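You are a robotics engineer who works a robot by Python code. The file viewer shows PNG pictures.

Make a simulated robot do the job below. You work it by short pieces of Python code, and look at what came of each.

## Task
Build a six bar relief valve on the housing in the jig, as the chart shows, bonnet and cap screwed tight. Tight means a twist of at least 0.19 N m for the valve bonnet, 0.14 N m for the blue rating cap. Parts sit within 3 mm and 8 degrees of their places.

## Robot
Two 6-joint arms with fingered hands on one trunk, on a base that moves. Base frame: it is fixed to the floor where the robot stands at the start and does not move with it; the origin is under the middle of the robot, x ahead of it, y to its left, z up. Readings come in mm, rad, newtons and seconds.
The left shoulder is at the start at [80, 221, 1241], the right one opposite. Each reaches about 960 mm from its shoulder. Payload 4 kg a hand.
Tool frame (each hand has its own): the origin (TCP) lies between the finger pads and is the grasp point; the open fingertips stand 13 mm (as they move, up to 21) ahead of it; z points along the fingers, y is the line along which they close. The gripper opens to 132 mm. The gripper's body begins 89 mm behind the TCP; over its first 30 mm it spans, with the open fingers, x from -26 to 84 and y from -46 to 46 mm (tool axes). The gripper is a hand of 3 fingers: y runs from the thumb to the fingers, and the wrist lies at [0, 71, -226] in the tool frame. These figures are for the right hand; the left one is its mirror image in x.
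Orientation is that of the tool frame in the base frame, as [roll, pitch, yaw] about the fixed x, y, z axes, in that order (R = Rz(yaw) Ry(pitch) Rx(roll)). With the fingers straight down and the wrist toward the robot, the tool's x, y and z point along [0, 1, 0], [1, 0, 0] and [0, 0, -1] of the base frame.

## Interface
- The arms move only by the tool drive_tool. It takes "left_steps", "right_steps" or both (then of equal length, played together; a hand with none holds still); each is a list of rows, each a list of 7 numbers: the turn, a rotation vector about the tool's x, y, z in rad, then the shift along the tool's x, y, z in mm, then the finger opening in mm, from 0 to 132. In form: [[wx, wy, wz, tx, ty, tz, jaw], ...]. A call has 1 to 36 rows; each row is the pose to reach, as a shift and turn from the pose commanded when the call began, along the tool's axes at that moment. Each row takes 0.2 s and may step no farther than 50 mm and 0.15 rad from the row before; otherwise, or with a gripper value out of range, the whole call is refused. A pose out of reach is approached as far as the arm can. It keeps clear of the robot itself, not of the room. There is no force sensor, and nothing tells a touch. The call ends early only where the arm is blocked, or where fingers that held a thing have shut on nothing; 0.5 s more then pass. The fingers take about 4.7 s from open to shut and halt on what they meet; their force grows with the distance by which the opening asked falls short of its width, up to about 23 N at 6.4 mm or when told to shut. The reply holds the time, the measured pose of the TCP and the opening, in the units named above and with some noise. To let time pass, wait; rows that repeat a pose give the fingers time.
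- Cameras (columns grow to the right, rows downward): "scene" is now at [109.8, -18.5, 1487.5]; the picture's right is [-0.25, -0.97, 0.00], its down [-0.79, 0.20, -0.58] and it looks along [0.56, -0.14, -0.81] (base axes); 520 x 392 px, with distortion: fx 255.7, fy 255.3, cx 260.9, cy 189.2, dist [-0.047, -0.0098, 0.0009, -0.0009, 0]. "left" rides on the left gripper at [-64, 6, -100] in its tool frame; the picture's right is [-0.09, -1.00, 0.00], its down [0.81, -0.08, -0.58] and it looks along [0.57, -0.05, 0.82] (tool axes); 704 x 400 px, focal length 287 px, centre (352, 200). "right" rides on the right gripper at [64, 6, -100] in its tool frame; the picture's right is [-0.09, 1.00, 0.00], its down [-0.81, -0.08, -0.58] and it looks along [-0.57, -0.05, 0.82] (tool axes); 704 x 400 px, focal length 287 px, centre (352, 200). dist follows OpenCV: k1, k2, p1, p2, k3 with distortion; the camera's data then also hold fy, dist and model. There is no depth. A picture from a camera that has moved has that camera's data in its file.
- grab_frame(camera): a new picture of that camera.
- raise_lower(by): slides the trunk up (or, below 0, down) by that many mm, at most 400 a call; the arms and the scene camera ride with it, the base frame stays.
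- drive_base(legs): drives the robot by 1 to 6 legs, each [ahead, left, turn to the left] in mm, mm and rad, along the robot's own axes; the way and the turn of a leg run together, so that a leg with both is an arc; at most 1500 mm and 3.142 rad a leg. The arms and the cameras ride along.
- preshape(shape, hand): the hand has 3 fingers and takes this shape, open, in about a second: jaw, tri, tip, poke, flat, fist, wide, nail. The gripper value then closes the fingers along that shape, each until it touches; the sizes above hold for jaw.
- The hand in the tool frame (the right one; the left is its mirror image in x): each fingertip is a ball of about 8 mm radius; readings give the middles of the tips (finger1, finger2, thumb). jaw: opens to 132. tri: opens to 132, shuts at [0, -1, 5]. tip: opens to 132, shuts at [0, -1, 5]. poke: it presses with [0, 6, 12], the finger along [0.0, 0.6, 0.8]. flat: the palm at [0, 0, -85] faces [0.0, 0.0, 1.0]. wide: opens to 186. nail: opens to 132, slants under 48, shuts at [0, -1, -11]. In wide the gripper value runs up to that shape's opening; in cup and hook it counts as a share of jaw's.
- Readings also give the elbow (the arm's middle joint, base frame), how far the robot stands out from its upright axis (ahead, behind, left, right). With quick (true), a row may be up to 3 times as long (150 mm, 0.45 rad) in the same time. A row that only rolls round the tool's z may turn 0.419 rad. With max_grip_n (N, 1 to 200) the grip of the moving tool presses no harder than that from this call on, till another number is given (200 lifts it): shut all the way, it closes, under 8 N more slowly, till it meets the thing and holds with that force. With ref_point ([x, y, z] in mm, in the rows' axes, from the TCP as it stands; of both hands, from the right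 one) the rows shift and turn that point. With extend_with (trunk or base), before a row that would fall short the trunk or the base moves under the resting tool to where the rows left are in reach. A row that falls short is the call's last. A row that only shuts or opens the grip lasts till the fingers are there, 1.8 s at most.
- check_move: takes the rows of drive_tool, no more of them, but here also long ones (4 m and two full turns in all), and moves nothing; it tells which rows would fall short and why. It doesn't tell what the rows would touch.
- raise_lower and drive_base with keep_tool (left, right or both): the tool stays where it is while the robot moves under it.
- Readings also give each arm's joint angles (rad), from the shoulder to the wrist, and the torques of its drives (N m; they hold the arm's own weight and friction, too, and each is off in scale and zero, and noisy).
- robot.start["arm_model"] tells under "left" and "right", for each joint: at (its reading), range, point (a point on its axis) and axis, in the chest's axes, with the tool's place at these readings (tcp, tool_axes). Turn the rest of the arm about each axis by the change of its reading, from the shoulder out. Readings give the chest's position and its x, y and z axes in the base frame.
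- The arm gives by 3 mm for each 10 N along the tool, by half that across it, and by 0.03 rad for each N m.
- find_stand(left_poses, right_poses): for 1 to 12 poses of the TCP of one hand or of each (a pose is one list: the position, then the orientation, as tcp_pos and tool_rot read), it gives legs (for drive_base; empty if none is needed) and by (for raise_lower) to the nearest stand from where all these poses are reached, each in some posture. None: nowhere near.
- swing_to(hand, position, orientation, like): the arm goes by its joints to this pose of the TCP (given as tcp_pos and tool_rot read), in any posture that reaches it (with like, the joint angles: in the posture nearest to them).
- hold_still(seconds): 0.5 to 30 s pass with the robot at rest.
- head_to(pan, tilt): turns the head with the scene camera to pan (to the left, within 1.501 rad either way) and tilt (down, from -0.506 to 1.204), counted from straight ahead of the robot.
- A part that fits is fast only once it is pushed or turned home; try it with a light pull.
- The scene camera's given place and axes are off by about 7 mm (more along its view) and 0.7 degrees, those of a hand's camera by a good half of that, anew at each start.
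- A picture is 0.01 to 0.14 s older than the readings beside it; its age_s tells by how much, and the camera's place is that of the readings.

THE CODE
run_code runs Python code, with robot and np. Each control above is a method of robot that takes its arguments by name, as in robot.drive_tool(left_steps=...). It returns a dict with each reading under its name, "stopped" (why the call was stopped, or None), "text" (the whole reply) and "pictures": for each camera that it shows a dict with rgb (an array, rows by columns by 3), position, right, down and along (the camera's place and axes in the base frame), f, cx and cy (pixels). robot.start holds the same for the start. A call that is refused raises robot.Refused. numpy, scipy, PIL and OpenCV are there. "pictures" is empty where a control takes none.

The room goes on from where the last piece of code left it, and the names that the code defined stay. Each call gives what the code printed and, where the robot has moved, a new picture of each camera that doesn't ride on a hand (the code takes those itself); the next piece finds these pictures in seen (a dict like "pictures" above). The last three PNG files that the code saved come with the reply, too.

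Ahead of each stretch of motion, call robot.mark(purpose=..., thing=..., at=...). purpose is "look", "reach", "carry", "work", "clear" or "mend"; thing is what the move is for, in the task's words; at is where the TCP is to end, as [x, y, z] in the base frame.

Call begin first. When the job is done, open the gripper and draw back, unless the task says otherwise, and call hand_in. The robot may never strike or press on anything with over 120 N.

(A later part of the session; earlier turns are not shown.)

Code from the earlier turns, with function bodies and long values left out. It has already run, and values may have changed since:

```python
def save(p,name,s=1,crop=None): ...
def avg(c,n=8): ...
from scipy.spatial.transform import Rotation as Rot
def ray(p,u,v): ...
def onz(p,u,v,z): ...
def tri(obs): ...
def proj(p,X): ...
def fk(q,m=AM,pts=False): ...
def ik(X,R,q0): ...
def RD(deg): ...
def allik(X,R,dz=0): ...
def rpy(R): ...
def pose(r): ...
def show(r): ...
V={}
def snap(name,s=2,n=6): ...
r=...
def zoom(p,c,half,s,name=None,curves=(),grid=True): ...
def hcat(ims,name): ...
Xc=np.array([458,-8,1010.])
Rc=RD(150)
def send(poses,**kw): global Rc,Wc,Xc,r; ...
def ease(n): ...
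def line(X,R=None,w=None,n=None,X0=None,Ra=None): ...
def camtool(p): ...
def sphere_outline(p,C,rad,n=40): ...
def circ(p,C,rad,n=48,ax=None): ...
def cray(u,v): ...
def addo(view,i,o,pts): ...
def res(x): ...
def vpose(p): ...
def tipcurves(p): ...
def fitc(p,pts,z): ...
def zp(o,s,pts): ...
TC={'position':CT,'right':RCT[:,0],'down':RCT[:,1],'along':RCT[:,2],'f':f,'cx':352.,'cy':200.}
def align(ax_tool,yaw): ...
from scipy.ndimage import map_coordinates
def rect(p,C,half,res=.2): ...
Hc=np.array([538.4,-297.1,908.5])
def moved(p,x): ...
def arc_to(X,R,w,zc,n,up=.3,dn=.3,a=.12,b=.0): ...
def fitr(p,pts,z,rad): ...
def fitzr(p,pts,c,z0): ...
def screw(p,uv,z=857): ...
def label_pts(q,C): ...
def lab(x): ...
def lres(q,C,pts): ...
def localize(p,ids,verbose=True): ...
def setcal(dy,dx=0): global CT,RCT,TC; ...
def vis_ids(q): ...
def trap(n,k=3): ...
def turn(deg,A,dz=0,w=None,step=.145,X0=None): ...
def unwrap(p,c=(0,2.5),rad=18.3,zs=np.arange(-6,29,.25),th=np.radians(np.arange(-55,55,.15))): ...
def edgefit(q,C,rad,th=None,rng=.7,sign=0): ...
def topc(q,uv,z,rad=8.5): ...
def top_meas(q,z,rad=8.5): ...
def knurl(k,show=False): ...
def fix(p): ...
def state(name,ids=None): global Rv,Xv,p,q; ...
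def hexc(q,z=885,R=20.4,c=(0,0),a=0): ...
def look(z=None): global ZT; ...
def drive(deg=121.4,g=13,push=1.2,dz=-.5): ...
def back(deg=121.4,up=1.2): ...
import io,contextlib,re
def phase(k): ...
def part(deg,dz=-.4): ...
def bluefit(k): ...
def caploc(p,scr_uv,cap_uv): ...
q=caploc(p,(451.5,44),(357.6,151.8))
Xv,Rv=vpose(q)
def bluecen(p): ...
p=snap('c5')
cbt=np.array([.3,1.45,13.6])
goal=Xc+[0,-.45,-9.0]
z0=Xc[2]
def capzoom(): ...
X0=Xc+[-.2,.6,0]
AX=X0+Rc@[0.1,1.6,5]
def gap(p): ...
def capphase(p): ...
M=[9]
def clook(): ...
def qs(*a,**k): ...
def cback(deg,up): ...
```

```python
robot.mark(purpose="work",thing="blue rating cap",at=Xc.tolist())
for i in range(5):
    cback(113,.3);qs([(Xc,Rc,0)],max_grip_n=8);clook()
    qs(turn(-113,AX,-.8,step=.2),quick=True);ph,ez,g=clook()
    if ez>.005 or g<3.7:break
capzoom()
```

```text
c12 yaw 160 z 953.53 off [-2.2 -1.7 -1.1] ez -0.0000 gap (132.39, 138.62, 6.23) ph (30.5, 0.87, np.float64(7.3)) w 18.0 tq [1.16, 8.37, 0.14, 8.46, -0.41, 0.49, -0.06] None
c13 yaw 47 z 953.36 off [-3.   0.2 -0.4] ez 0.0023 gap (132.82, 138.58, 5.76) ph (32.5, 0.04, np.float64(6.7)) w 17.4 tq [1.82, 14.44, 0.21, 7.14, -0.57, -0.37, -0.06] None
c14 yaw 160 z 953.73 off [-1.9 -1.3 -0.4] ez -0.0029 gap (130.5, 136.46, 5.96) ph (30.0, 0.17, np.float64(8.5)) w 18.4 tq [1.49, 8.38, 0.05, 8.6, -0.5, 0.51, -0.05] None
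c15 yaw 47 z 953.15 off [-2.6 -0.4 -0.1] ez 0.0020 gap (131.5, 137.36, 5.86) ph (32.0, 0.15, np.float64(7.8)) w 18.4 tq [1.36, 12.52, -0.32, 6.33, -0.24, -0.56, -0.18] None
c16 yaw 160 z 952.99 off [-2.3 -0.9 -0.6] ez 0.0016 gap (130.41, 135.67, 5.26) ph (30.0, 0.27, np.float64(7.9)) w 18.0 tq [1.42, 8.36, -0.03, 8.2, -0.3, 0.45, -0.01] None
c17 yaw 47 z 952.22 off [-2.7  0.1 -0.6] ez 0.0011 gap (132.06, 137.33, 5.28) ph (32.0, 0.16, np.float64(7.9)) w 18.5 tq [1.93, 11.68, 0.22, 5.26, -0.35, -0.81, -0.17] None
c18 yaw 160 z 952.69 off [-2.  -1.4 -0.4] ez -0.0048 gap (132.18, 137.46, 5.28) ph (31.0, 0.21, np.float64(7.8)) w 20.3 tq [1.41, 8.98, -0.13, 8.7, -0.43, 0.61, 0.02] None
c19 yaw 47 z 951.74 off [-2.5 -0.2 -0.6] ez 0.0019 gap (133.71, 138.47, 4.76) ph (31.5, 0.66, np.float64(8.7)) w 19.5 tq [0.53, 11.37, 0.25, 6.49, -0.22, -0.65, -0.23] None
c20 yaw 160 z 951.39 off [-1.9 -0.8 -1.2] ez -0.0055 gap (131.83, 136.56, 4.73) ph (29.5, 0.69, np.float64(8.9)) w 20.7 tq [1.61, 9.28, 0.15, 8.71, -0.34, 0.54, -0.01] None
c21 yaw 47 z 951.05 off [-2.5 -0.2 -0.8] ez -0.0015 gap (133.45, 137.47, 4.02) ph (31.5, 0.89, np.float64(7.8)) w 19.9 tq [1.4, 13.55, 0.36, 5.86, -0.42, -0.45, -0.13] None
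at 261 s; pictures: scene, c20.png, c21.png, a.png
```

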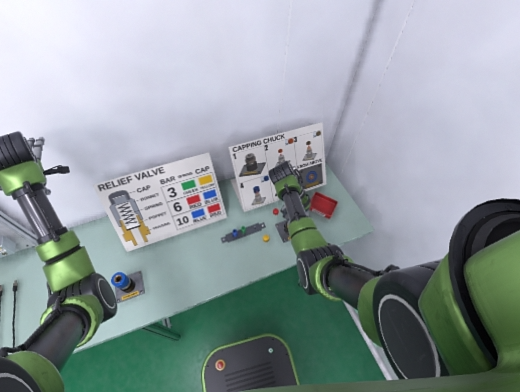

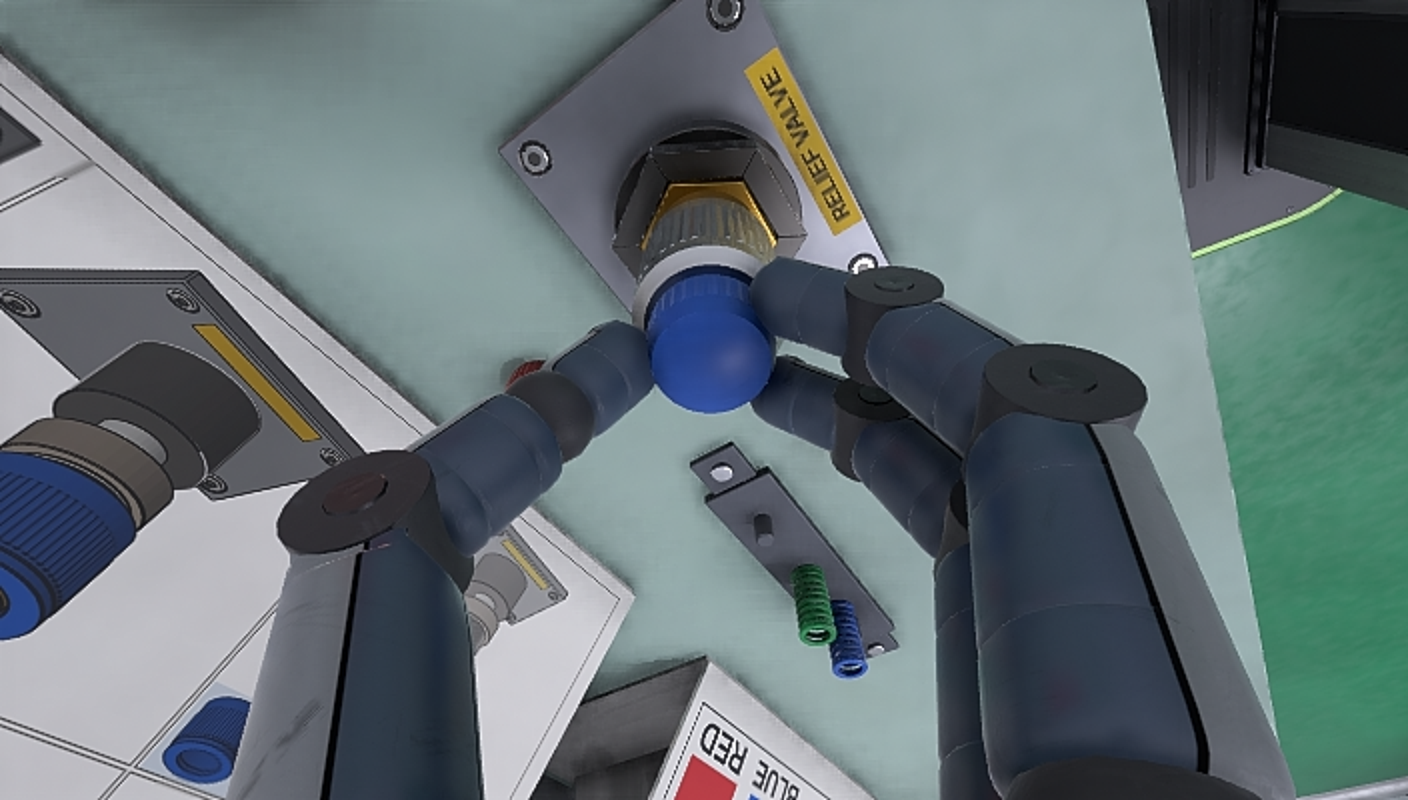

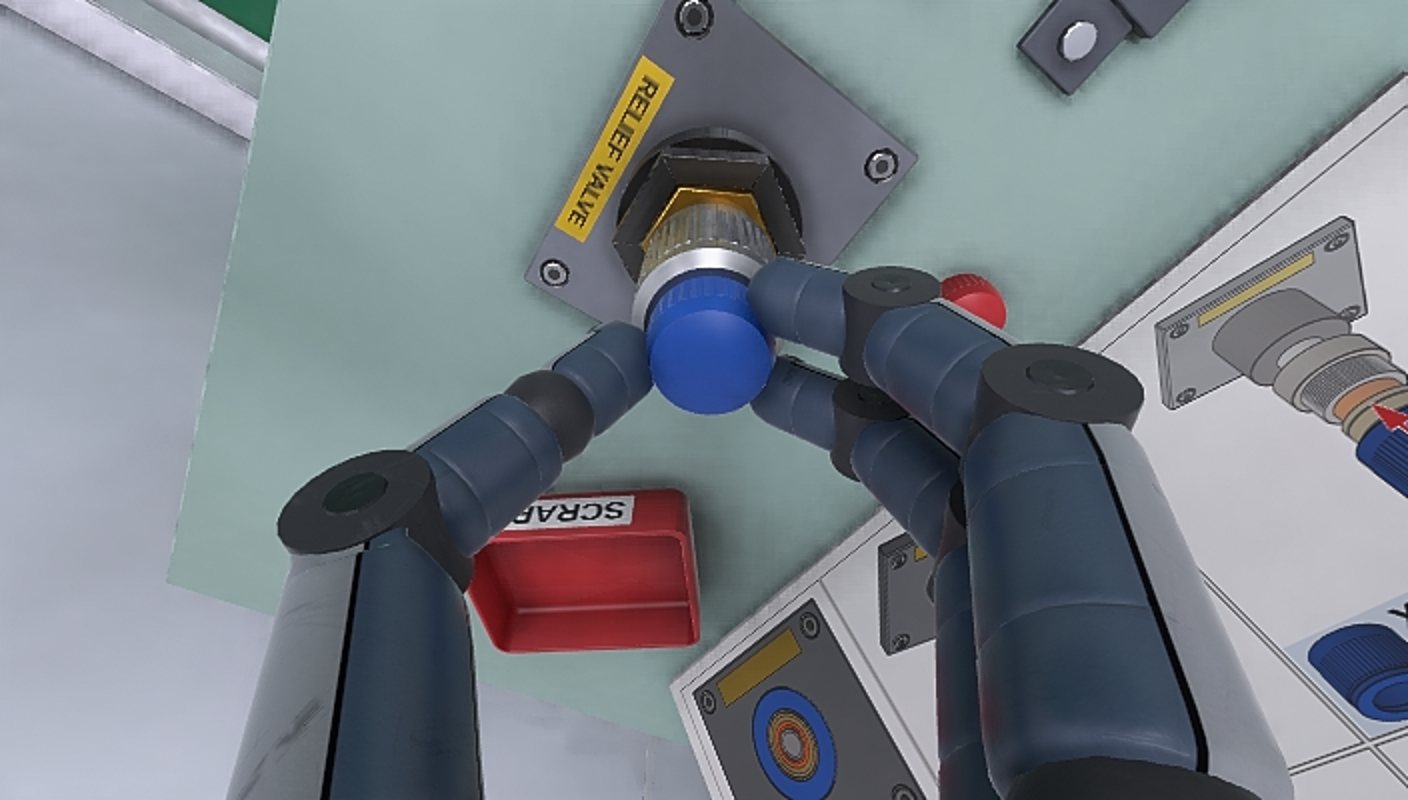

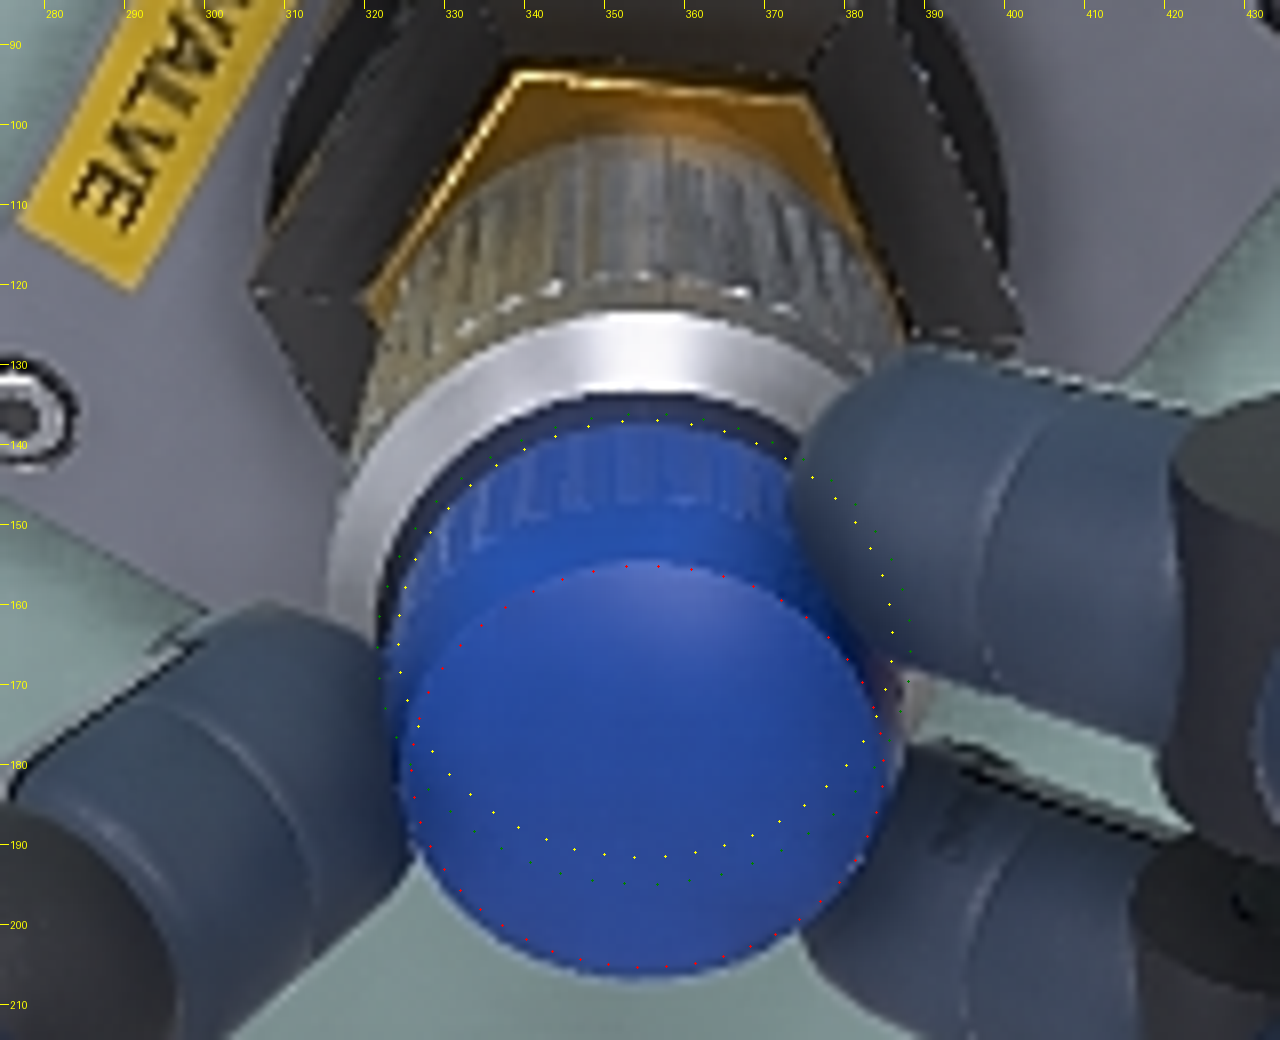

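```python
done=False
for i in range(3):
    cback(113,.3);qs([(Xc,Rc,0)],max_grip_n=13);_,_,g=clook()
    for deg in ((113,) if g>3.5 else (56.5,56.5)):
        qs(turn(-deg,AX,-.8*deg/113,step=.2),quick=True);ph,ez,g=clook()
        if ez>.005:done=True;break
    if done:break
capzoom()
```

```text
c22 yaw 160 z 951.40 off [-1.9 -0.6 -0.7] ez 0.0018 gap (131.51, 135.57, 4.06) ph (29.5, 0.84, np.float64(8.6)) w 19.4 tq [1.68, 9.38, 0.15, 9.01, -0.4, 0.65, -0.06] None
c23 yaw 47 z 951.06 off [-2.1 -0.5 -0.2] ez 0.0010 gap (132.5, 136.43, 3.93) ph (31.0, 0.72, np.float64(8.3)) w 18.5 tq [1.65, 12.19, 0.23, 6.04, -0.44, -0.57, -0.1] None
c24 yaw 160 z 951.06 off [-1.7 -0.9 -0.5] ez 0.0009 gap (132.48, 136.38, 3.9) ph (30.0, 0.59, np.float64(7.1)) w 18.5 tq [0.85, 9.41, 0.08, 8.6, -0.41, 0.54, -0.02] None
c25 yaw 47 z 950.50 off [-2.4 -0.4 -0.3] ez -0.0001 gap (135.5, 138.47, 2.97) ph (33.0, 0.95, np.float64(6.7)) w 18.4 tq [2.08, 12.89, -0.24, 5.63, -0.58, -0.39, 0.02] None
c26 yaw 160 z 950.46 off [-2.1 -0.4 -0.6] ez -0.0057 gap (132.54, 135.53, 2.99) ph (29.0, 0.43, np.float64(8.6)) w 19.7 tq [1.13, 8.88, 0.16, 9.02, -0.34, 0.58, 0.04] None
c27 yaw 104 z 950.47 off [-2.3 -0.6 -0.2] ez -0.0022 gap (132.7, 136.4, 3.69) ph (28.5, 0.72, np.float64(8.3)) w 19.6 tq [2.21, 11.27, -0.04, 7.59, -0.96, -0.06, -0.03] None
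c28 yaw 47 z 950.05 off [-2.8  0.9 -0.3] ez 0.0082 gap (139.5, 142.46, 2.96) ph (34.5, 0.16, np.float64(5.6)) w 19.7 tq [1.57, 14.1, 0.41, 6.11, -0.47, -0.25, 0.17] None
at 285 s; pictures: scene, c27.png, c28.png, a.png
```

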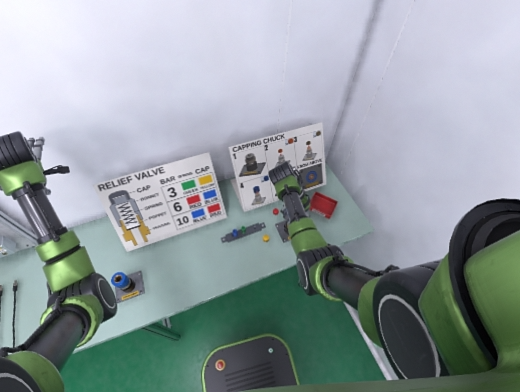

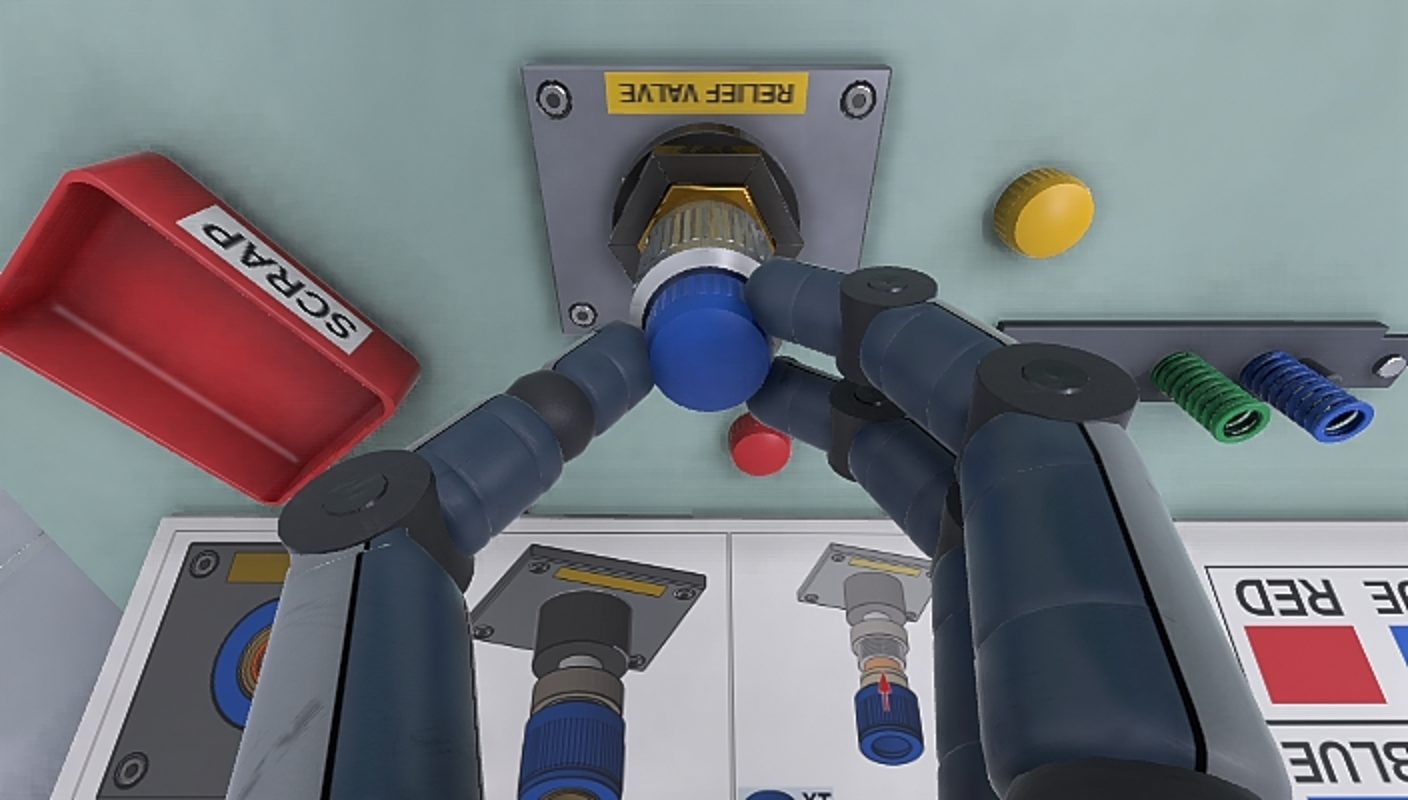

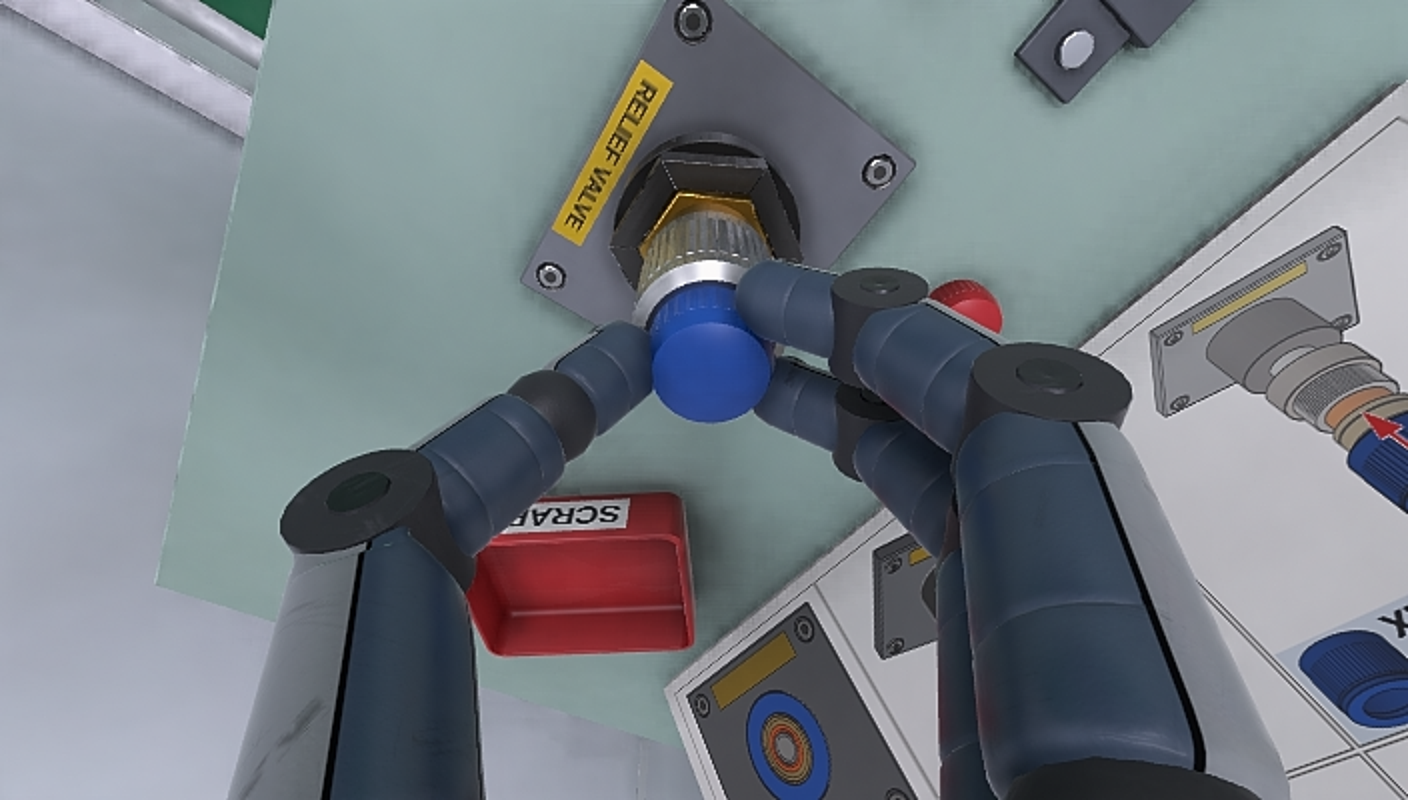

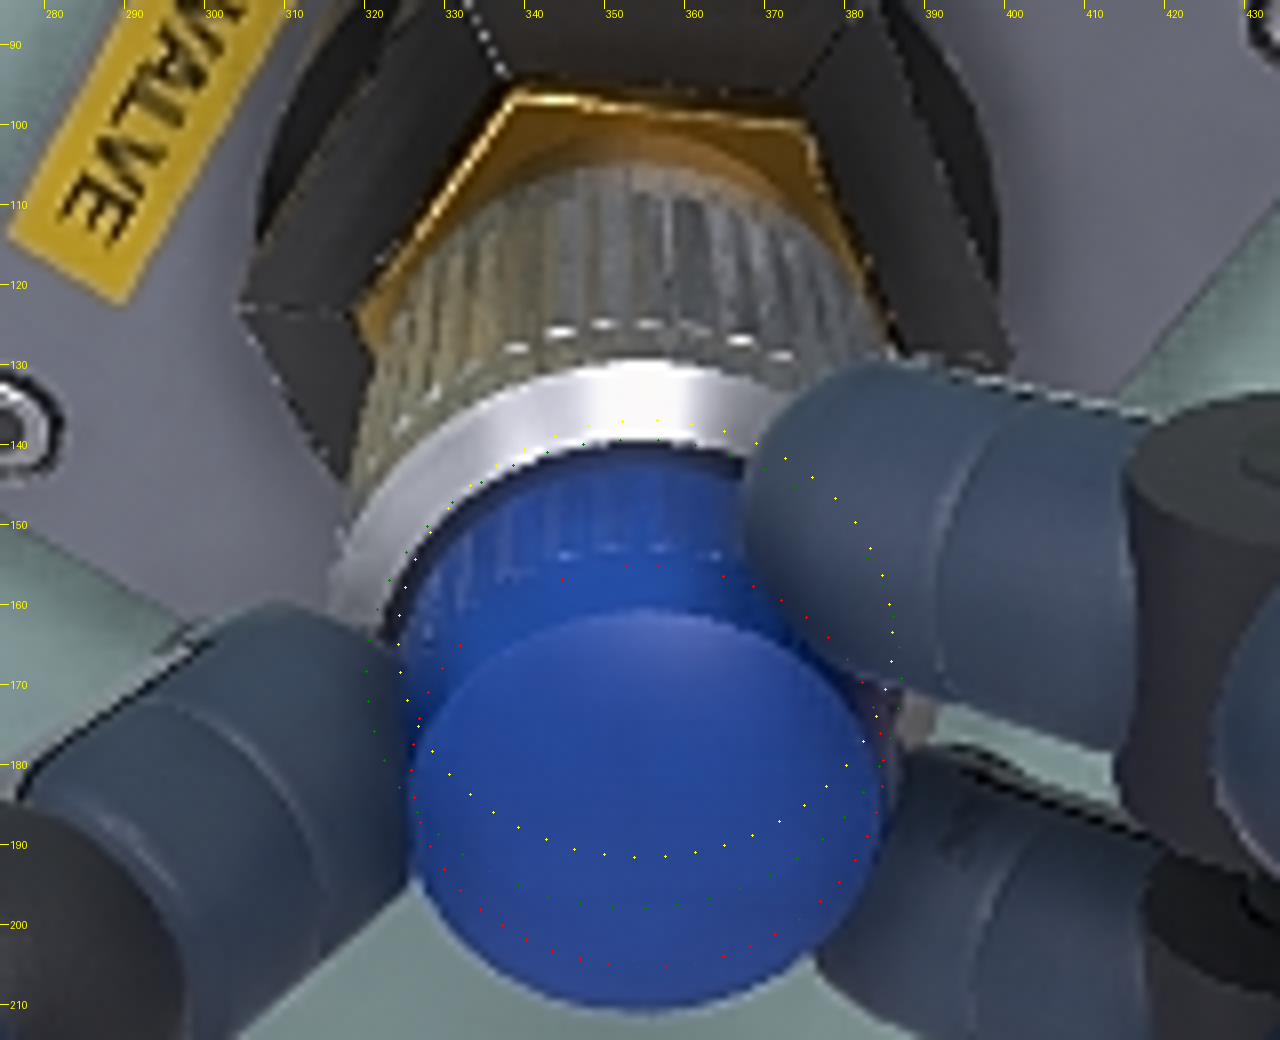

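```python
robot.mark(purpose="work",thing="blue rating cap",at=[float(a) for a in Xc])
cback(60,0.0)
clook()
qs([(Xc,Rc,0)],max_grip_n=15)
clook()
qs(turn(-20,AX,-.3))
clook()
capzoom()
```

```text
c29 yaw 107 z 950.25 off [-3.5 -0.6 -0. ] ez -0.0046 gap (137.5, 140.45, 2.95) ph (30.0, 0.15, np.float64(7.9)) w 33.3 tq [1.53, 10.32, 0.17, 7.63, -0.69, 0.27, -0.04] None
c30 yaw 107 z 949.77 off [-3.8 -0.4 -0.5] ez -0.0059 gap (138.5, 141.48, 2.98) ph (28.5, 0.41, np.float64(5.7)) w 20.2 tq [1.41, 10.91, 0.12, 8.03, -0.93, 0.22, -0.05] None
c31 yaw 87 z 949.96 off [-4.7 -0.2 -0. ] ez 0.0016 gap (127.5, 143.7, 16.2) ph (31.0, 0.61, np.float64(5.3)) w 20.2 tq [1.92, 13.82, 0.27, 8.27, -1.25, 0.75, 0.47] None
at 292 s; pictures: scene, c30.png, c31.png, a.png
```

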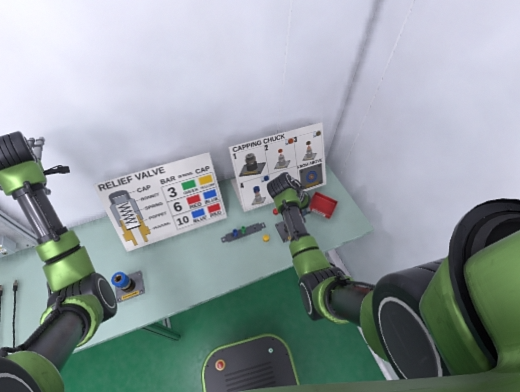

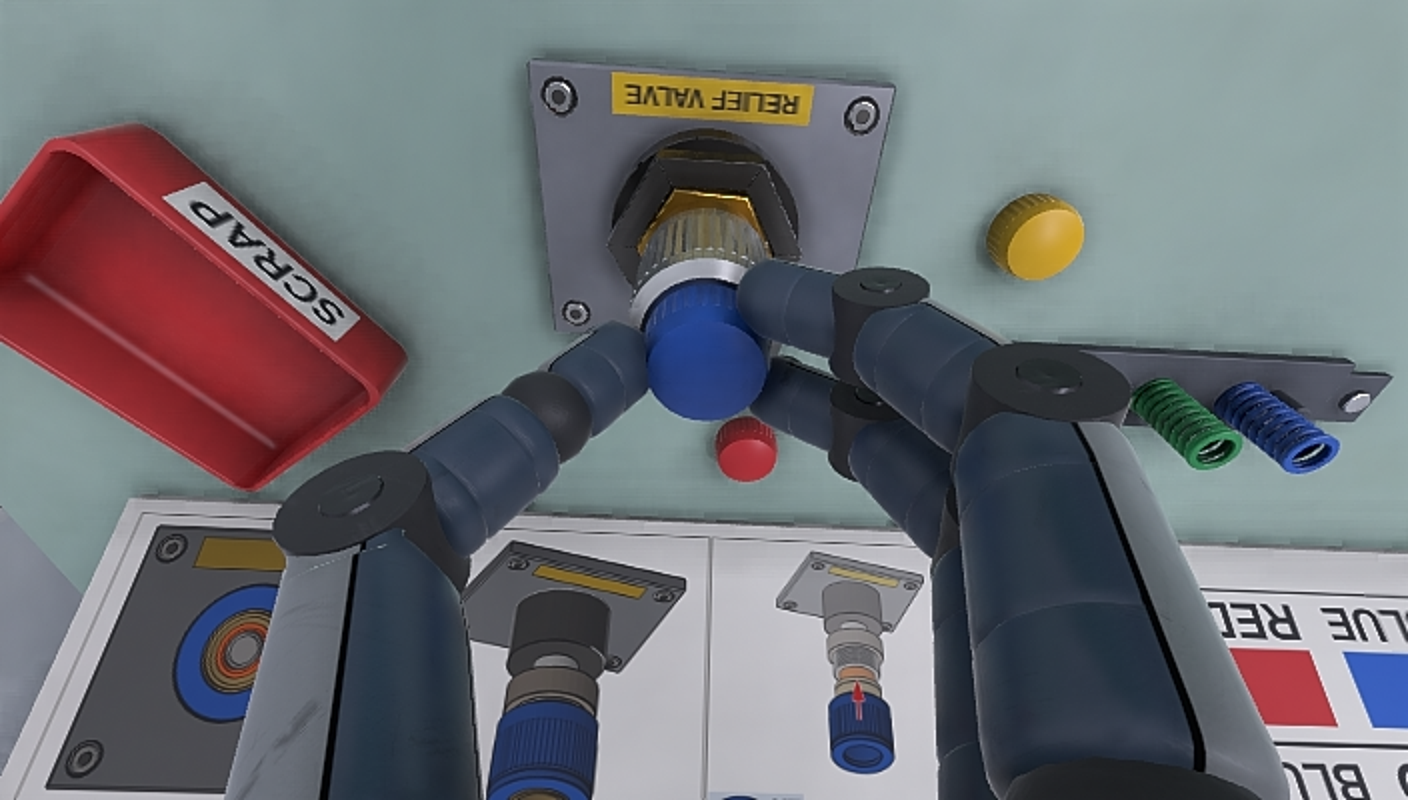

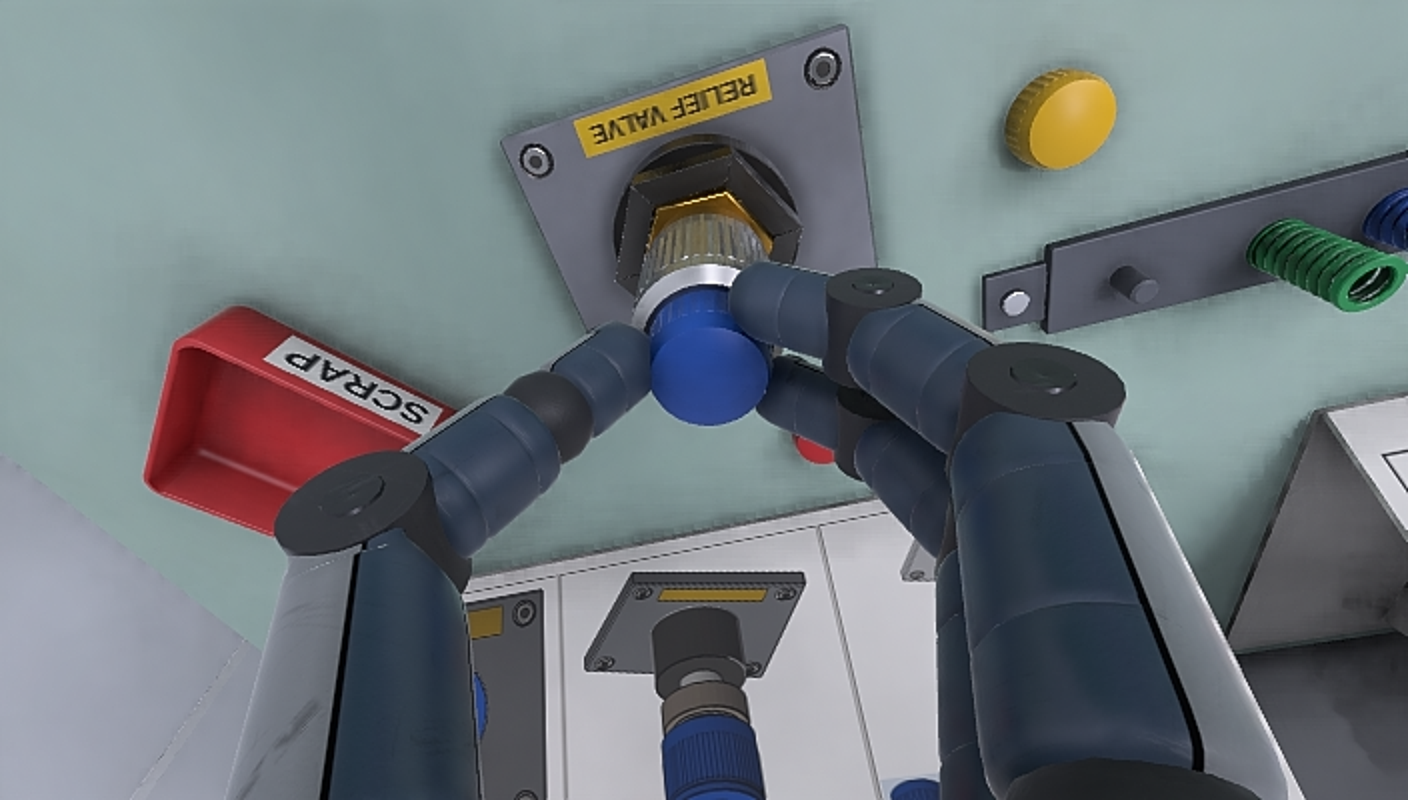

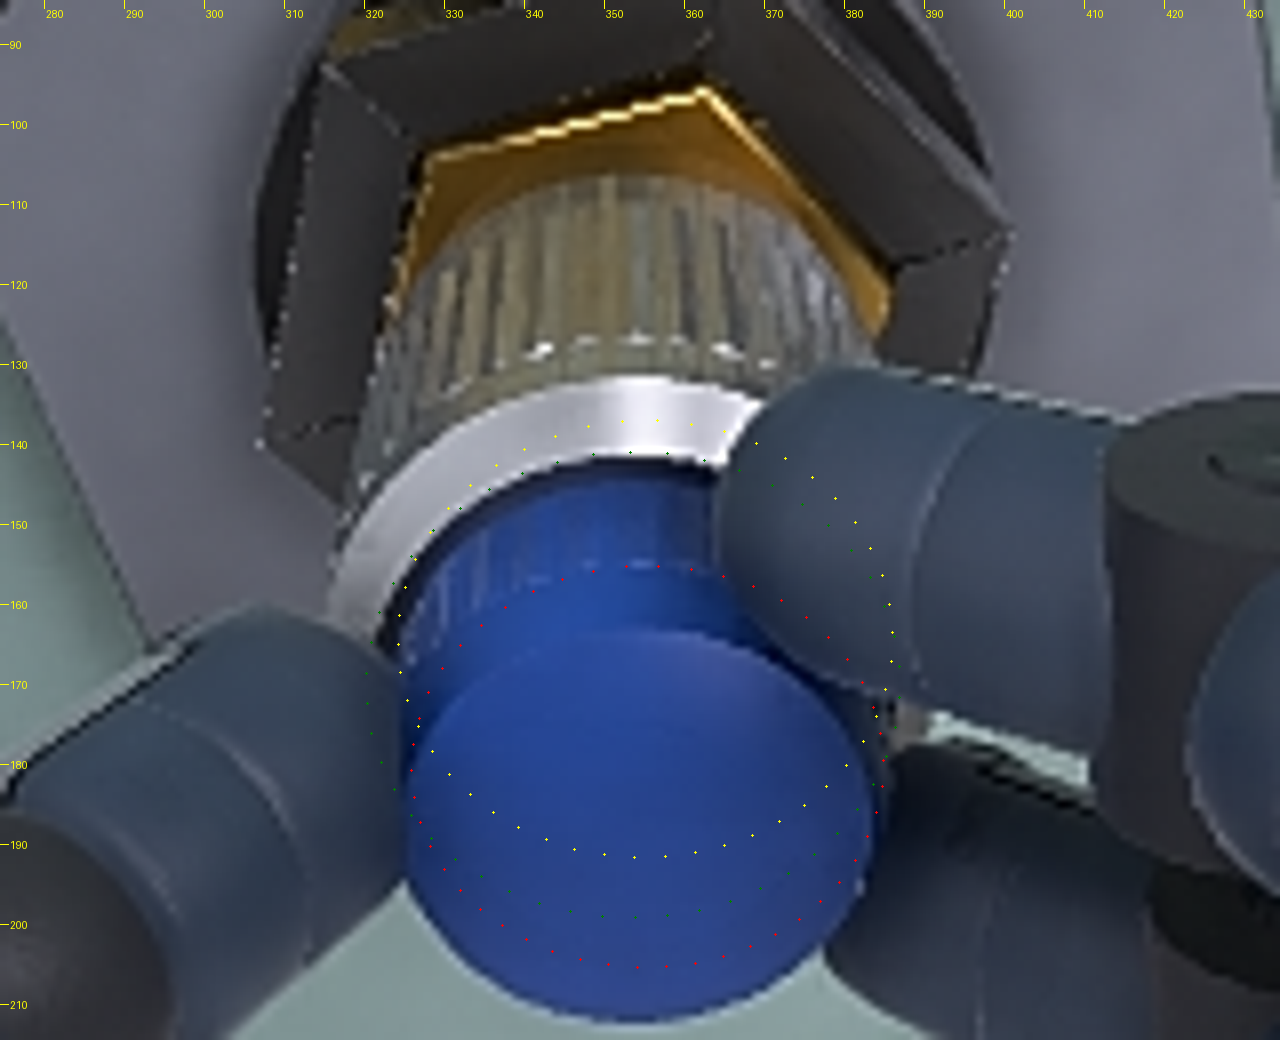

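```python
print(list(V.keys()))
am=robot.start['arm_model']['right']
print(am if len(str(am))<2500 else str(am)[:2500])
for k in V:
    if not (k[0] in 'c' and k[1:].isdigit()): continue
    v=V[k];s=v['state']
    if 'Rc' not in v: continue
    Rm=Rot.from_euler('xyz',s['right_tool_rot']).as_matrix()
    e=Rot.from_matrix(Rm@v['Rc'].T).as_rotvec()
    try:
        with contextlib.redirect_stdout(io.StringIO()):
            pp=fix(v);qq=localize(pp,vis_ids(pp));X_,R_=vpose(qq)
        ev=Rot.from_matrix(R_@v['Rc'].T).as_rotvec()
    except Exception as ex:
        ev=np.zeros(3);X_=v['Xc']
    print(k,'yaw %.0f'%np.degrees(np.arctan2(v['Rc'][1,1],v['Rc'][0,1])),'em %.4f'%e[2],'ev',ev.round(4),(X_-v['Xc']).round(1),s['right_gripper_width'],s['right_joint torques'],np.array(s['right_fingertips'])[:,:2].ravel())
```

```text
['v1', 'v2', 'v3', 'v4', 'v5', 'v6', 'v7', 'v8', 'v9', 'v10', 'v11', 'v12', 'v13', 'v14', 'v15', 'v16', 'v17', 'v18', 'v19', 'v20', 'v21', 'v22', 'v23', 'v24', 'v25', 'v26', 'v27', 'v28', 'v29', 'v30', 'v31', 'v32', 'v33', 'v34', 'v35', 'v36', 'v37', 'v38', 'v39', 'v40', 'v41', 'v42', 'v43', 'v44', 'v45', 'v46', 'v47', 'v48', 'v49', 'v50', 'v51', 'v52', 'v53', 'v54', 'v55', 'v56', 'v57', 'v58', 'v59', 'free130', 'v60', 'v61', 'v62', 'c1', 'c2', 'c3', 'c4', 'c5', 'c6', 'c7', 'c8', 'c9', 'c10', 'c11', 'c12', 'c13', 'c14', 'c15', 'c16', 'c17', 'c18', 'c19', 'c20', 'c21', 'c22', 'c23', 'c24', 'c25', 'c26', 'c27', 'c28', 'c29', 'c30', 'c31']
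{'at': [0.0014, 1.35246, 0.0, 2.28429, 0.00087, 1.95023, -0.0007], 'range': [[-1.8675, 1.8675], [-1.15192, 2.16421], [0.0, 0.0], [0.03491, 2.56563], [-2.86234, 2.86234], [-2.00713, 2.00713], [-3.00197, 3.00197]], 'point': [[75.9, -221.4, 103.9], [76.2, -221.4, 0.3], [186.1, -221.5, -23.7], [450.7, -221.8, -42.7], [431.7, -221.9, 71.5], [320.5, -221.8, 275.8], [275.8, -221.8, 222.0]], 'axis': [[0.003, 0.0004, -1.0], [-0.0013, -1.0, -0.0004], [0.0, 0.0, 0.0], [-0.0013, -1.0, -0.0004], [-0.4779, 0.0003, 0.8784], [-0.0006, -1.0, 0.0], [-0.6389, 0.0004, -0.7693]], 'slides': [False, False, False, False, False, False, False], 'tcp': [251.0, -221.7, 49.9], 'tool_axes': [[0.0001, 1.0, 0.0004], [1.0, -0.0001, 0.0051], [0.0051, 0.0004, -1.0]]}
c6 yaw 160 em 0.0009 ev [0.001 0.004 0.001] [-2.3 -0.5 -0. ] 20.4 [1.16, 10.16, 0.17, 7.75, -0.39, 0.64, 0.02] [ 11.9  16.8 -11.8  17.6   0.5 -19.2]
c7 yaw 160 em 0.0009 ev [0.002 0.004 0.001] [-1.9 -1.1  1.6] 20.9 [0.51, 8.33, 0.27, 7.15, -0.11, 0.76, 0.1] [ 11.9  16.8 -11.7  15.7   0.5 -19.2]
c8 yaw 55 em 0.0033 ev [0.    0.003 0.003] [-1.8 -0.2  0.7] 20.0 [1.58, 11.78, 0.31, 5.57, -0.42, -0.39, -0.1] [ 11.5  16.3 -11.7  15.7  -0.2 -19.3]
c9 yaw 160 em 0.0039 ev [-0.002  0.003 -0.001] [-1.6 -1.4 -0.4] 33.2 [1.45, 8.76, 0.6, 8.24, -0.38, 0.54, -0.07] [ 12.   24.3 -11.6  24.2  -0.5 -25. ]
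c10 yaw 160 em 0.0019 ev [-0.001  0.003 -0.001] [-1.4 -1.3 -0.5] 19.0 [0.94, 9.4, 0.02, 8.15, -0.15, 0.58, 0.05] [ 12.   17.9 -12.   17.3   0.1 -18.8]
c11 yaw 47 em 0.0019 ev [0.001 0.    0.001] [-2.7 -0.2 -0.4] 18.2 [1.67, 11.67, -0.28, 6.55, -0.32, -0.51, -0.12] [ 11.4  16.4 -12.   15.7   0.1 -18.8]
c12 yaw 160 em -0.0011 ev [ 0.     0.005 -0.   ] [-2.2 -1.7 -1.1] 18.0 [1.16, 8.37, 0.14, 8.46, -0.41, 0.49, -0.06] [ 11.6  17.1 -11.6  17.1   0.8 -19.5]
c13 yaw 47 em 0.0059 ev [-0.     0.001  0.002] [-3.   0.2 -0.4] 17.4 [1.82, 14.44, 0.21, 7.14, -0.57, -0.37, -0.06] [ 11.6  17.1 -11.6  17.1   0.1 -18.2]
c14 yaw 160 em -0.0041 ev [-0.003  0.004 -0.003] [-1.9 -1.3 -0.4] 18.4 [1.49, 8.38, 0.05, 8.6, -0.5, 0.51, -0.05] [ 12.4  17.1 -11.6  15.5   0.3 -18.5]
c15 yaw 47 em 0.0029 ev [-0.001 -0.001  0.002] [-2.6 -0.4 -0.1] 18.4 [1.36, 12.52, -0.32, 6.33, -0.24, -0.56, -0.18] [ 12.4  17.1 -11.6  15.5   0.3 -18.5]
c16 yaw 160 em 0.0029 ev [0.003 0.002 0.002] [-2.3 -0.9 -0.6] 18.0 [1.42, 8.36, -0.03, 8.2, -0.3, 0.45, -0.01] [ 11.2  18.  -12.3  14.6  -0.1 -19.2]
c17 yaw 47 em 0.0029 ev [ 0.001 -0.003  0.001] [-2.7  0.1 -0.6] 18.5 [1.93, 11.68, 0.22, 5.26, -0.35, -0.81, -0.17] [ 12.   16.9 -13.   14.6  -0.1 -19.2]
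c18 yaw 160 em -0.0041 ev [ 0.004 -0.001 -0.005] [-2.  -1.4 -0.4] 20.3 [1.41, 8.98, -0.13, 8.7, -0.43, 0.61, 0.02] [ 12.3  17.  -11.7  15.8   0.6 -19.3]
c19 yaw 47 em 0.0019 ev [-0.002 -0.002  0.002] [-2.5 -0.2 -0.6] 19.5 [0.53, 11.37, 0.25, 6.49, -0.22, -0.65, -0.23] [ 12.3  17.  -11.7  15.8   0.6 -19.3]
c20 yaw 160 em -0.0031 ev [ 0.     0.001 -0.005] [-1.9 -0.8 -1.2] 20.7 [1.61, 9.28, 0.15, 8.71, -0.34, 0.54, -0.01] [ 12.2  16.9 -12.3  15.7  -0.5 -18.5]
c21 yaw 47 em -0.0001 ev [ 0.001  0.003 -0.002] [-2.5 -0.2 -0.8] 19.9 [1.4, 13.55, 0.36, 5.86, -0.42, -0.45, -0.13] [ 12.2  16.9 -12.3  15.7   0.  -19.5]
c22 yaw 160 em 0.0029 ev [-0.001  0.002  0.002] [-1.9 -0.6 -0.7] 19.4 [1.68, 9.38, 0.15, 9.01, -0.4, 0.65, -0.06] [ 11.5  16.5 -11.3  15.2   0.3 -19.3]
c23 yaw 47 em 0.0009 ev [-0.    -0.003  0.001] [-2.1 -0.5 -0.2] 18.5 [1.65, 12.19, 0.23, 6.04, -0.44, -0.57, -0.1] [ 11.5  16.5 -11.3  15.2   0.1 -18. ]
c24 yaw 160 em 0.0019 ev [-0.002  0.003  0.001] [-1.7 -0.9 -0.5] 18.5 [0.85, 9.41, 0.08, 8.6, -0.41, 0.54, -0.02] [ 12.1  16.8 -12.1  15.8  -0.1 -19.4]
c25 yaw 47 em 0.0009 ev [ 0.005 -0.001 -0.   ] [-2.4 -0.4 -0.3] 18.4 [2.08, 12.89, -0.24, 5.63, -0.58, -0.39, 0.02] [ 11.4  16.4 -12.1  15.8   0.2 -18.2]
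c26 yaw 160 em -0.0041 ev [-0.004  0.005 -0.006] [-2.1 -0.4 -0.6] 19.7 [1.13, 8.88, 0.16, 9.02, -0.34, 0.58, 0.04] [ 11.7  16.9 -12.1  14.8   0.4 -19.2]
c27 yaw 104 em 0.0020 ev [ 0.004 -0.001 -0.002] [-2.3 -0.6 -0.2] 19.6 [2.21, 11.27, -0.04, 7.59, -0.96, -0.06, -0.03] [ 12.5  16.1 -12.1  14.8   0.4 -19.2]
c28 yaw 47 em 0.0079 ev [0.004 0.    0.008] [-2.8  0.9 -0.3] 19.7 [1.57, 14.1, 0.41, 6.11, -0.47, -0.25, 0.17] [ 12.7  13.9 -12.2  16.    0.3 -19.5]
c29 yaw 107 em -0.0031 ev [ 0.     0.    -0.005] [-3.5 -0.6 -0. ] 33.3 [1.53, 10.32, 0.17, 7.63, -0.69, 0.27, -0.04] [ 12.5  23.5 -12.3  23.9  -0.3 -24.6]
c30 yaw 107 em -0.0041 ev [ 0.001 -0.    -0.006] [-3.8 -0.4 -0.5] 20.2 [1.41, 10.91, 0.12, 8.03, -0.93, 0.22, -0.05] [ 12.3  15.2 -11.7  16.    0.4 -20.4]
c31 yaw 87 em 0.0028 ev [0.004 0.002 0.002] [-4.7 -0.2 -0. ] 20.2 [1.92, 13.82, 0.27, 8.27, -1.25, 0.75, 0.47] [ 11.9  13.1 -12.1  17.   -0.2 -18.6]
at 292 s; pictures: none, as the robot has not moved
```

```python
from scipy.optimize import least_squares
from PIL import Image
def capfit(p):
    I=p['rgb'].astype(float);b=(I[:,:,2]-I[:,:,1])/(I.sum(2)+30)*3
    c=np.array([0.,1.5,0.])
    c0=np.array([354.,185.])
    pts=[]
    for a in np.radians(np.r_[np.arange(15,170,4)]):
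        rr=np.arange(15,36,.1);u=c0[0]+rr*np.cos(a);v=c0[1]+rr*np.sin(a)
        s=map_coordinates(b,[v,u],order=1);th=(s[:30].mean()+s[-20:].mean())/2
        k=np.argmax(s<th);pts.append((u[k],v[k]))
    return np.array(pts)
def back(uv,z):
    d=np.c_[(uv[:,0]-TC['cx'])/TC['f'],(uv[:,1]-TC['cy'])/TC['f'],np.ones(len(uv))]@np.array([TC['right'],TC['down'],TC['along']])
    t=(z-TC['position'][2])/d[:,2];return TC['position']+d*t[:,None]
print(cbt,{k:v for k,v in TC.items() if k!='rgb'})
rows=[]
for k in ['c24','c25','c26','c27','c28','c29','c30','c31']:
    pp=fix(V[k]);pts=capfit(pp);P=back(pts,0.3)
    f=least_squares(lambda c:np.hypot(P[:,0]-c[0],P[:,1]-c[1])-12.1,[0,1.5],loss='soft_l1',f_scale=.1)
    c=f.x
    th=np.radians(np.arange(-70,40,.125));zs=np.arange(14,2,-.1);T,Z=np.meshgrid(th,zs)
    uv=proj(TC,np.c_[c[0]+13.4*np.cos(T).ravel(),c[1]+13.4*np.sin(T).ravel(),Z.ravel()])
    im=np.stack([map_coordinates(pp['rgb'][:,:,j].astype(float),[uv[:,1],uv[:,0]],order=3).reshape(T.shape) for j in range(3)],2)
    rows.append(np.clip(im*1.8,0,255));rows.append(np.full((3,im.shape[1],3),255))
    s=im[35:70,100:640].sum(2).mean(0);t=th[100:640];s=s-np.polyval(np.polyfit(t,s,4),t)
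    print(k,c.round(2),'rms %.2f'%np.sqrt(np.mean(f.fun**2)),[(n,round(float(np.angle((s*np.exp(-1j*n*t)).sum())/2/np.pi%1),2),round(abs((s*np.exp(-1j*n*t)).mean()),1)) for n in (30,32,36)])
Image.fromarray(np.vstack(rows).astype(np.uint8)).save('a.png')
```

```text
[ 0.3   1.45 13.6 ] {'position': array([ 62.741,   5.8  , -99.901]), 'right': array([-0.092,  0.996, -0.   ]), 'down': array([-0.81 , -0.075, -0.582]), 'along': array([-0.58 , -0.054,  0.813]), 'f': 286.7, 'cx': 352.0, 'cy': 200.0}
c24 [0.29 1.76] rms 0.30 [(30, 0.82, np.float64(8.6)), (32, 0.03, np.float64(6.6)), (36, 0.46, np.float64(3.4))]
c25 [-0.9   1.54] rms 0.16 [(30, 0.18, np.float64(8.8)), (32, 0.35, np.float64(7.1)), (36, 0.84, np.float64(2.4))]
c26 [0.47 1.03] rms 0.34 [(30, 0.21, np.float64(8.1)), (32, 0.41, np.float64(6.4)), (36, 0.9, np.float64(2.0))]
c27 [0.42 0.96] rms 0.29 [(30, 0.34, np.float64(6.0)), (32, 0.62, np.float64(5.1)), (36, 0.08, np.float64(2.3))]
c28 [-2.69  0.93] rms 0.18 [(30, 0.3, np.float64(7.3)), (32, 0.48, np.float64(6.2)), (36, 0.92, np.float64(1.7))]
c29 [-1.44  0.48] rms 0.06 [(30, 0.99, np.float64(5.9)), (32, 0.27, np.float64(5.5)), (36, 0.68, np.float64(4.9))]
c30 [-2.02  0.12] rms 0.30 [(30, 0.08, np.float64(6.5)), (32, 0.34, np.float64(6.2)), (36, 0.79, np.float64(3.4))]
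c31 [-3.39  0.46] rms 0.25 [(30, 0.66, np.float64(6.6)), (32, 0.9, np.float64(5.9)), (36, 0.34, np.float64(4.1))]
at 292 s; pictures: a.png
```

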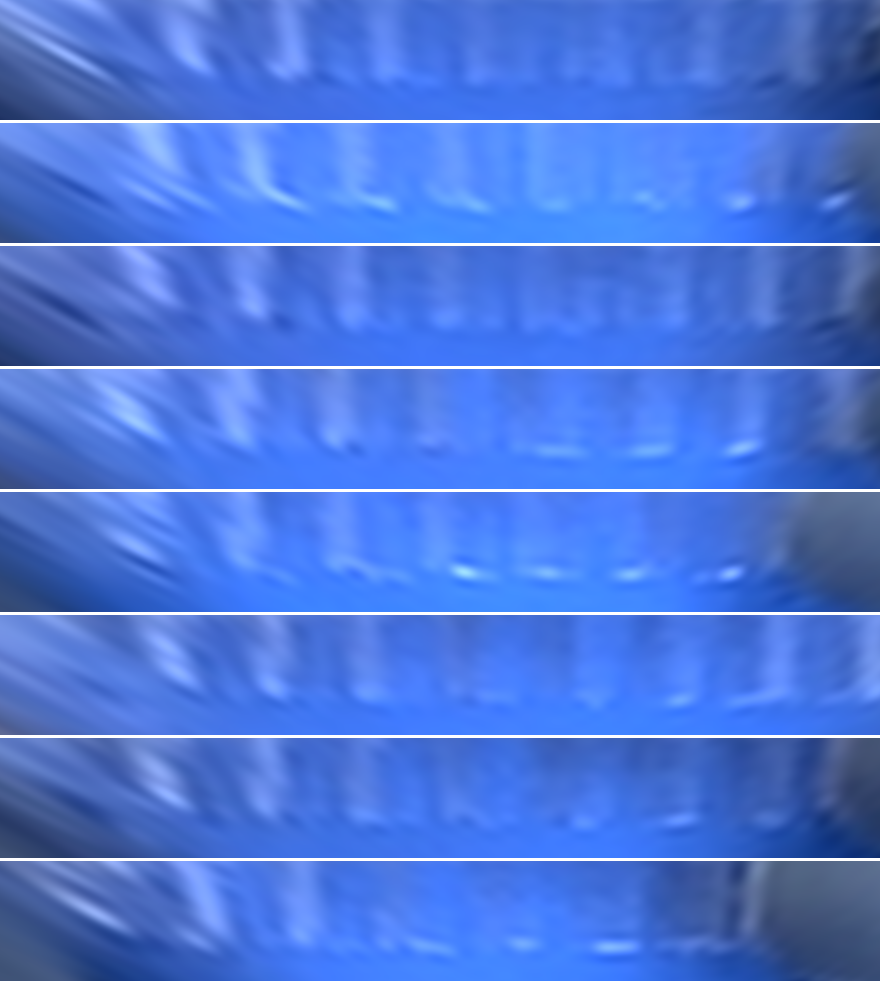

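```python
def jac(s):
    qj=np.array(s['right_joint angles']);P=np.array(am['point'],float);A=np.array(am['axis'],float);t=np.array(am['tcp'],float)
    for i in range(7):
        if not A[i].any():continue
        Rm=Rot.from_rotvec(A[i]/np.linalg.norm(A[i])*(qj[i]-am['at'][i])).as_matrix()
        P[i+1:]=(P[i+1:]-P[i])@Rm.T+P[i];A[i+1:]=A[i+1:]@Rm.T;t=Rm@(t-P[i])+P[i]
    t=t+[0,0,-5]
    return np.array([np.r_[np.cross(A[i],(t-P[i])/1000),A[i]] for i in range(7)]),P,A,t
# gravity model of the wrist joints from free-running clockwise stroke ends
free=['c8','c11','c13','c15','c17','c19','c21','c23','c27','c29','c9']
def feats(k):
    s=V[k]['state'];J,P,A,t=jac(s);Rm=V[k]['Rc']
    g=np.array([0,0,1.])
    cols=[J[:,:3]@g, J[:,3:]@np.cross(Rm[:,0],g), J[:,3:]@np.cross(Rm[:,1],g)]
    return np.c_[np.array(cols).T[4:],np.eye(3)],np.array(s['right_joint torques'])[4:],J
Am=np.vstack([feats(k)[0] for k in free]);bm=np.concatenate([feats(k)[1] for k in free])
co=np.linalg.lstsq(Am,bm,rcond=None)[0];print(co,(Am@co-bm).reshape(-1,3).std(0))
for k in ['c23','c25','c27','c28','c29','c30','c31','v58','v59','v60','v61','v62']:
    if 'Rc' not in V[k]:continue
    a_,b_,J=feats(k);d=b_-a_@co
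    Jm=J[4:][:,[0,1,5]];w=np.linalg.solve(Jm,d);sd=np.sqrt(np.diag(np.linalg.inv(Jm.T@np.diag(1/np.array([.12,.15,.06])**2)@Jm)))
    print(k,d.round(2),'Fx,Fy,Mz',w.round(2),'+-',sd.round(2))
```

```text
[-169.266    0.165  -12.575   -0.037    0.174    0.147] [0.091 0.103 0.065]
c23 [-0.01  0.02  0.03] Fx,Fy,Mz [ 0.12 -0.05 -0.02] +- [0.59 0.5  0.09]
c25 [-0.    0.17  0.06] Fx,Fy,Mz [ 0.76 -0.04 -0.01] +- [0.59 0.5  0.09]
c27 [-0.13 -0.02  0.13] Fx,Fy,Mz [ 0.36 -0.57 -0.14] +- [0.53 0.52 0.08]
c28 [0.02 0.3  0.25] Fx,Fy,Mz [ 1.74 -0.03 -0.17] +- [0.59 0.5  0.09]
c29 [-0.01  0.19  0.02] Fx,Fy,Mz [ 0.72 -0.05  0.06] +- [0.54 0.52 0.08]
c30 [-0.25  0.14  0.  ] Fx,Fy,Mz [ 0.59 -1.1   0.02] +- [0.54 0.52 0.08]
c31 [-0.48  0.83  0.51] Fx,Fy,Mz [ 4.12 -2.13 -0.15] +- [0.53 0.52 0.08]
v58 [0.81 0.53 0.57] Fx,Fy,Mz [ 3.05  3.44 -0.31] +- [0.53 0.52 0.08]
v59 [0.21 0.31 0.29] Fx,Fy,Mz [ 1.99  0.65 -0.28] +- [0.6  0.48 0.08]
v60 [ 0.81 -0.06  0.28] Fx,Fy,Mz [-0.27  3.55 -0.11] +- [0.59 0.54 0.09]
v61 [0.98 0.4  0.84] Fx,Fy,Mz [ 3.01  4.05 -0.57] +- [0.55 0.53 0.08]
v62 [0.95 0.45 0.47] Fx,Fy,Mz [ 2.19  4.04 -0.19] +- [0.55 0.53 0.08]
at 292 s; pictures: none, as the robot has not moved
```

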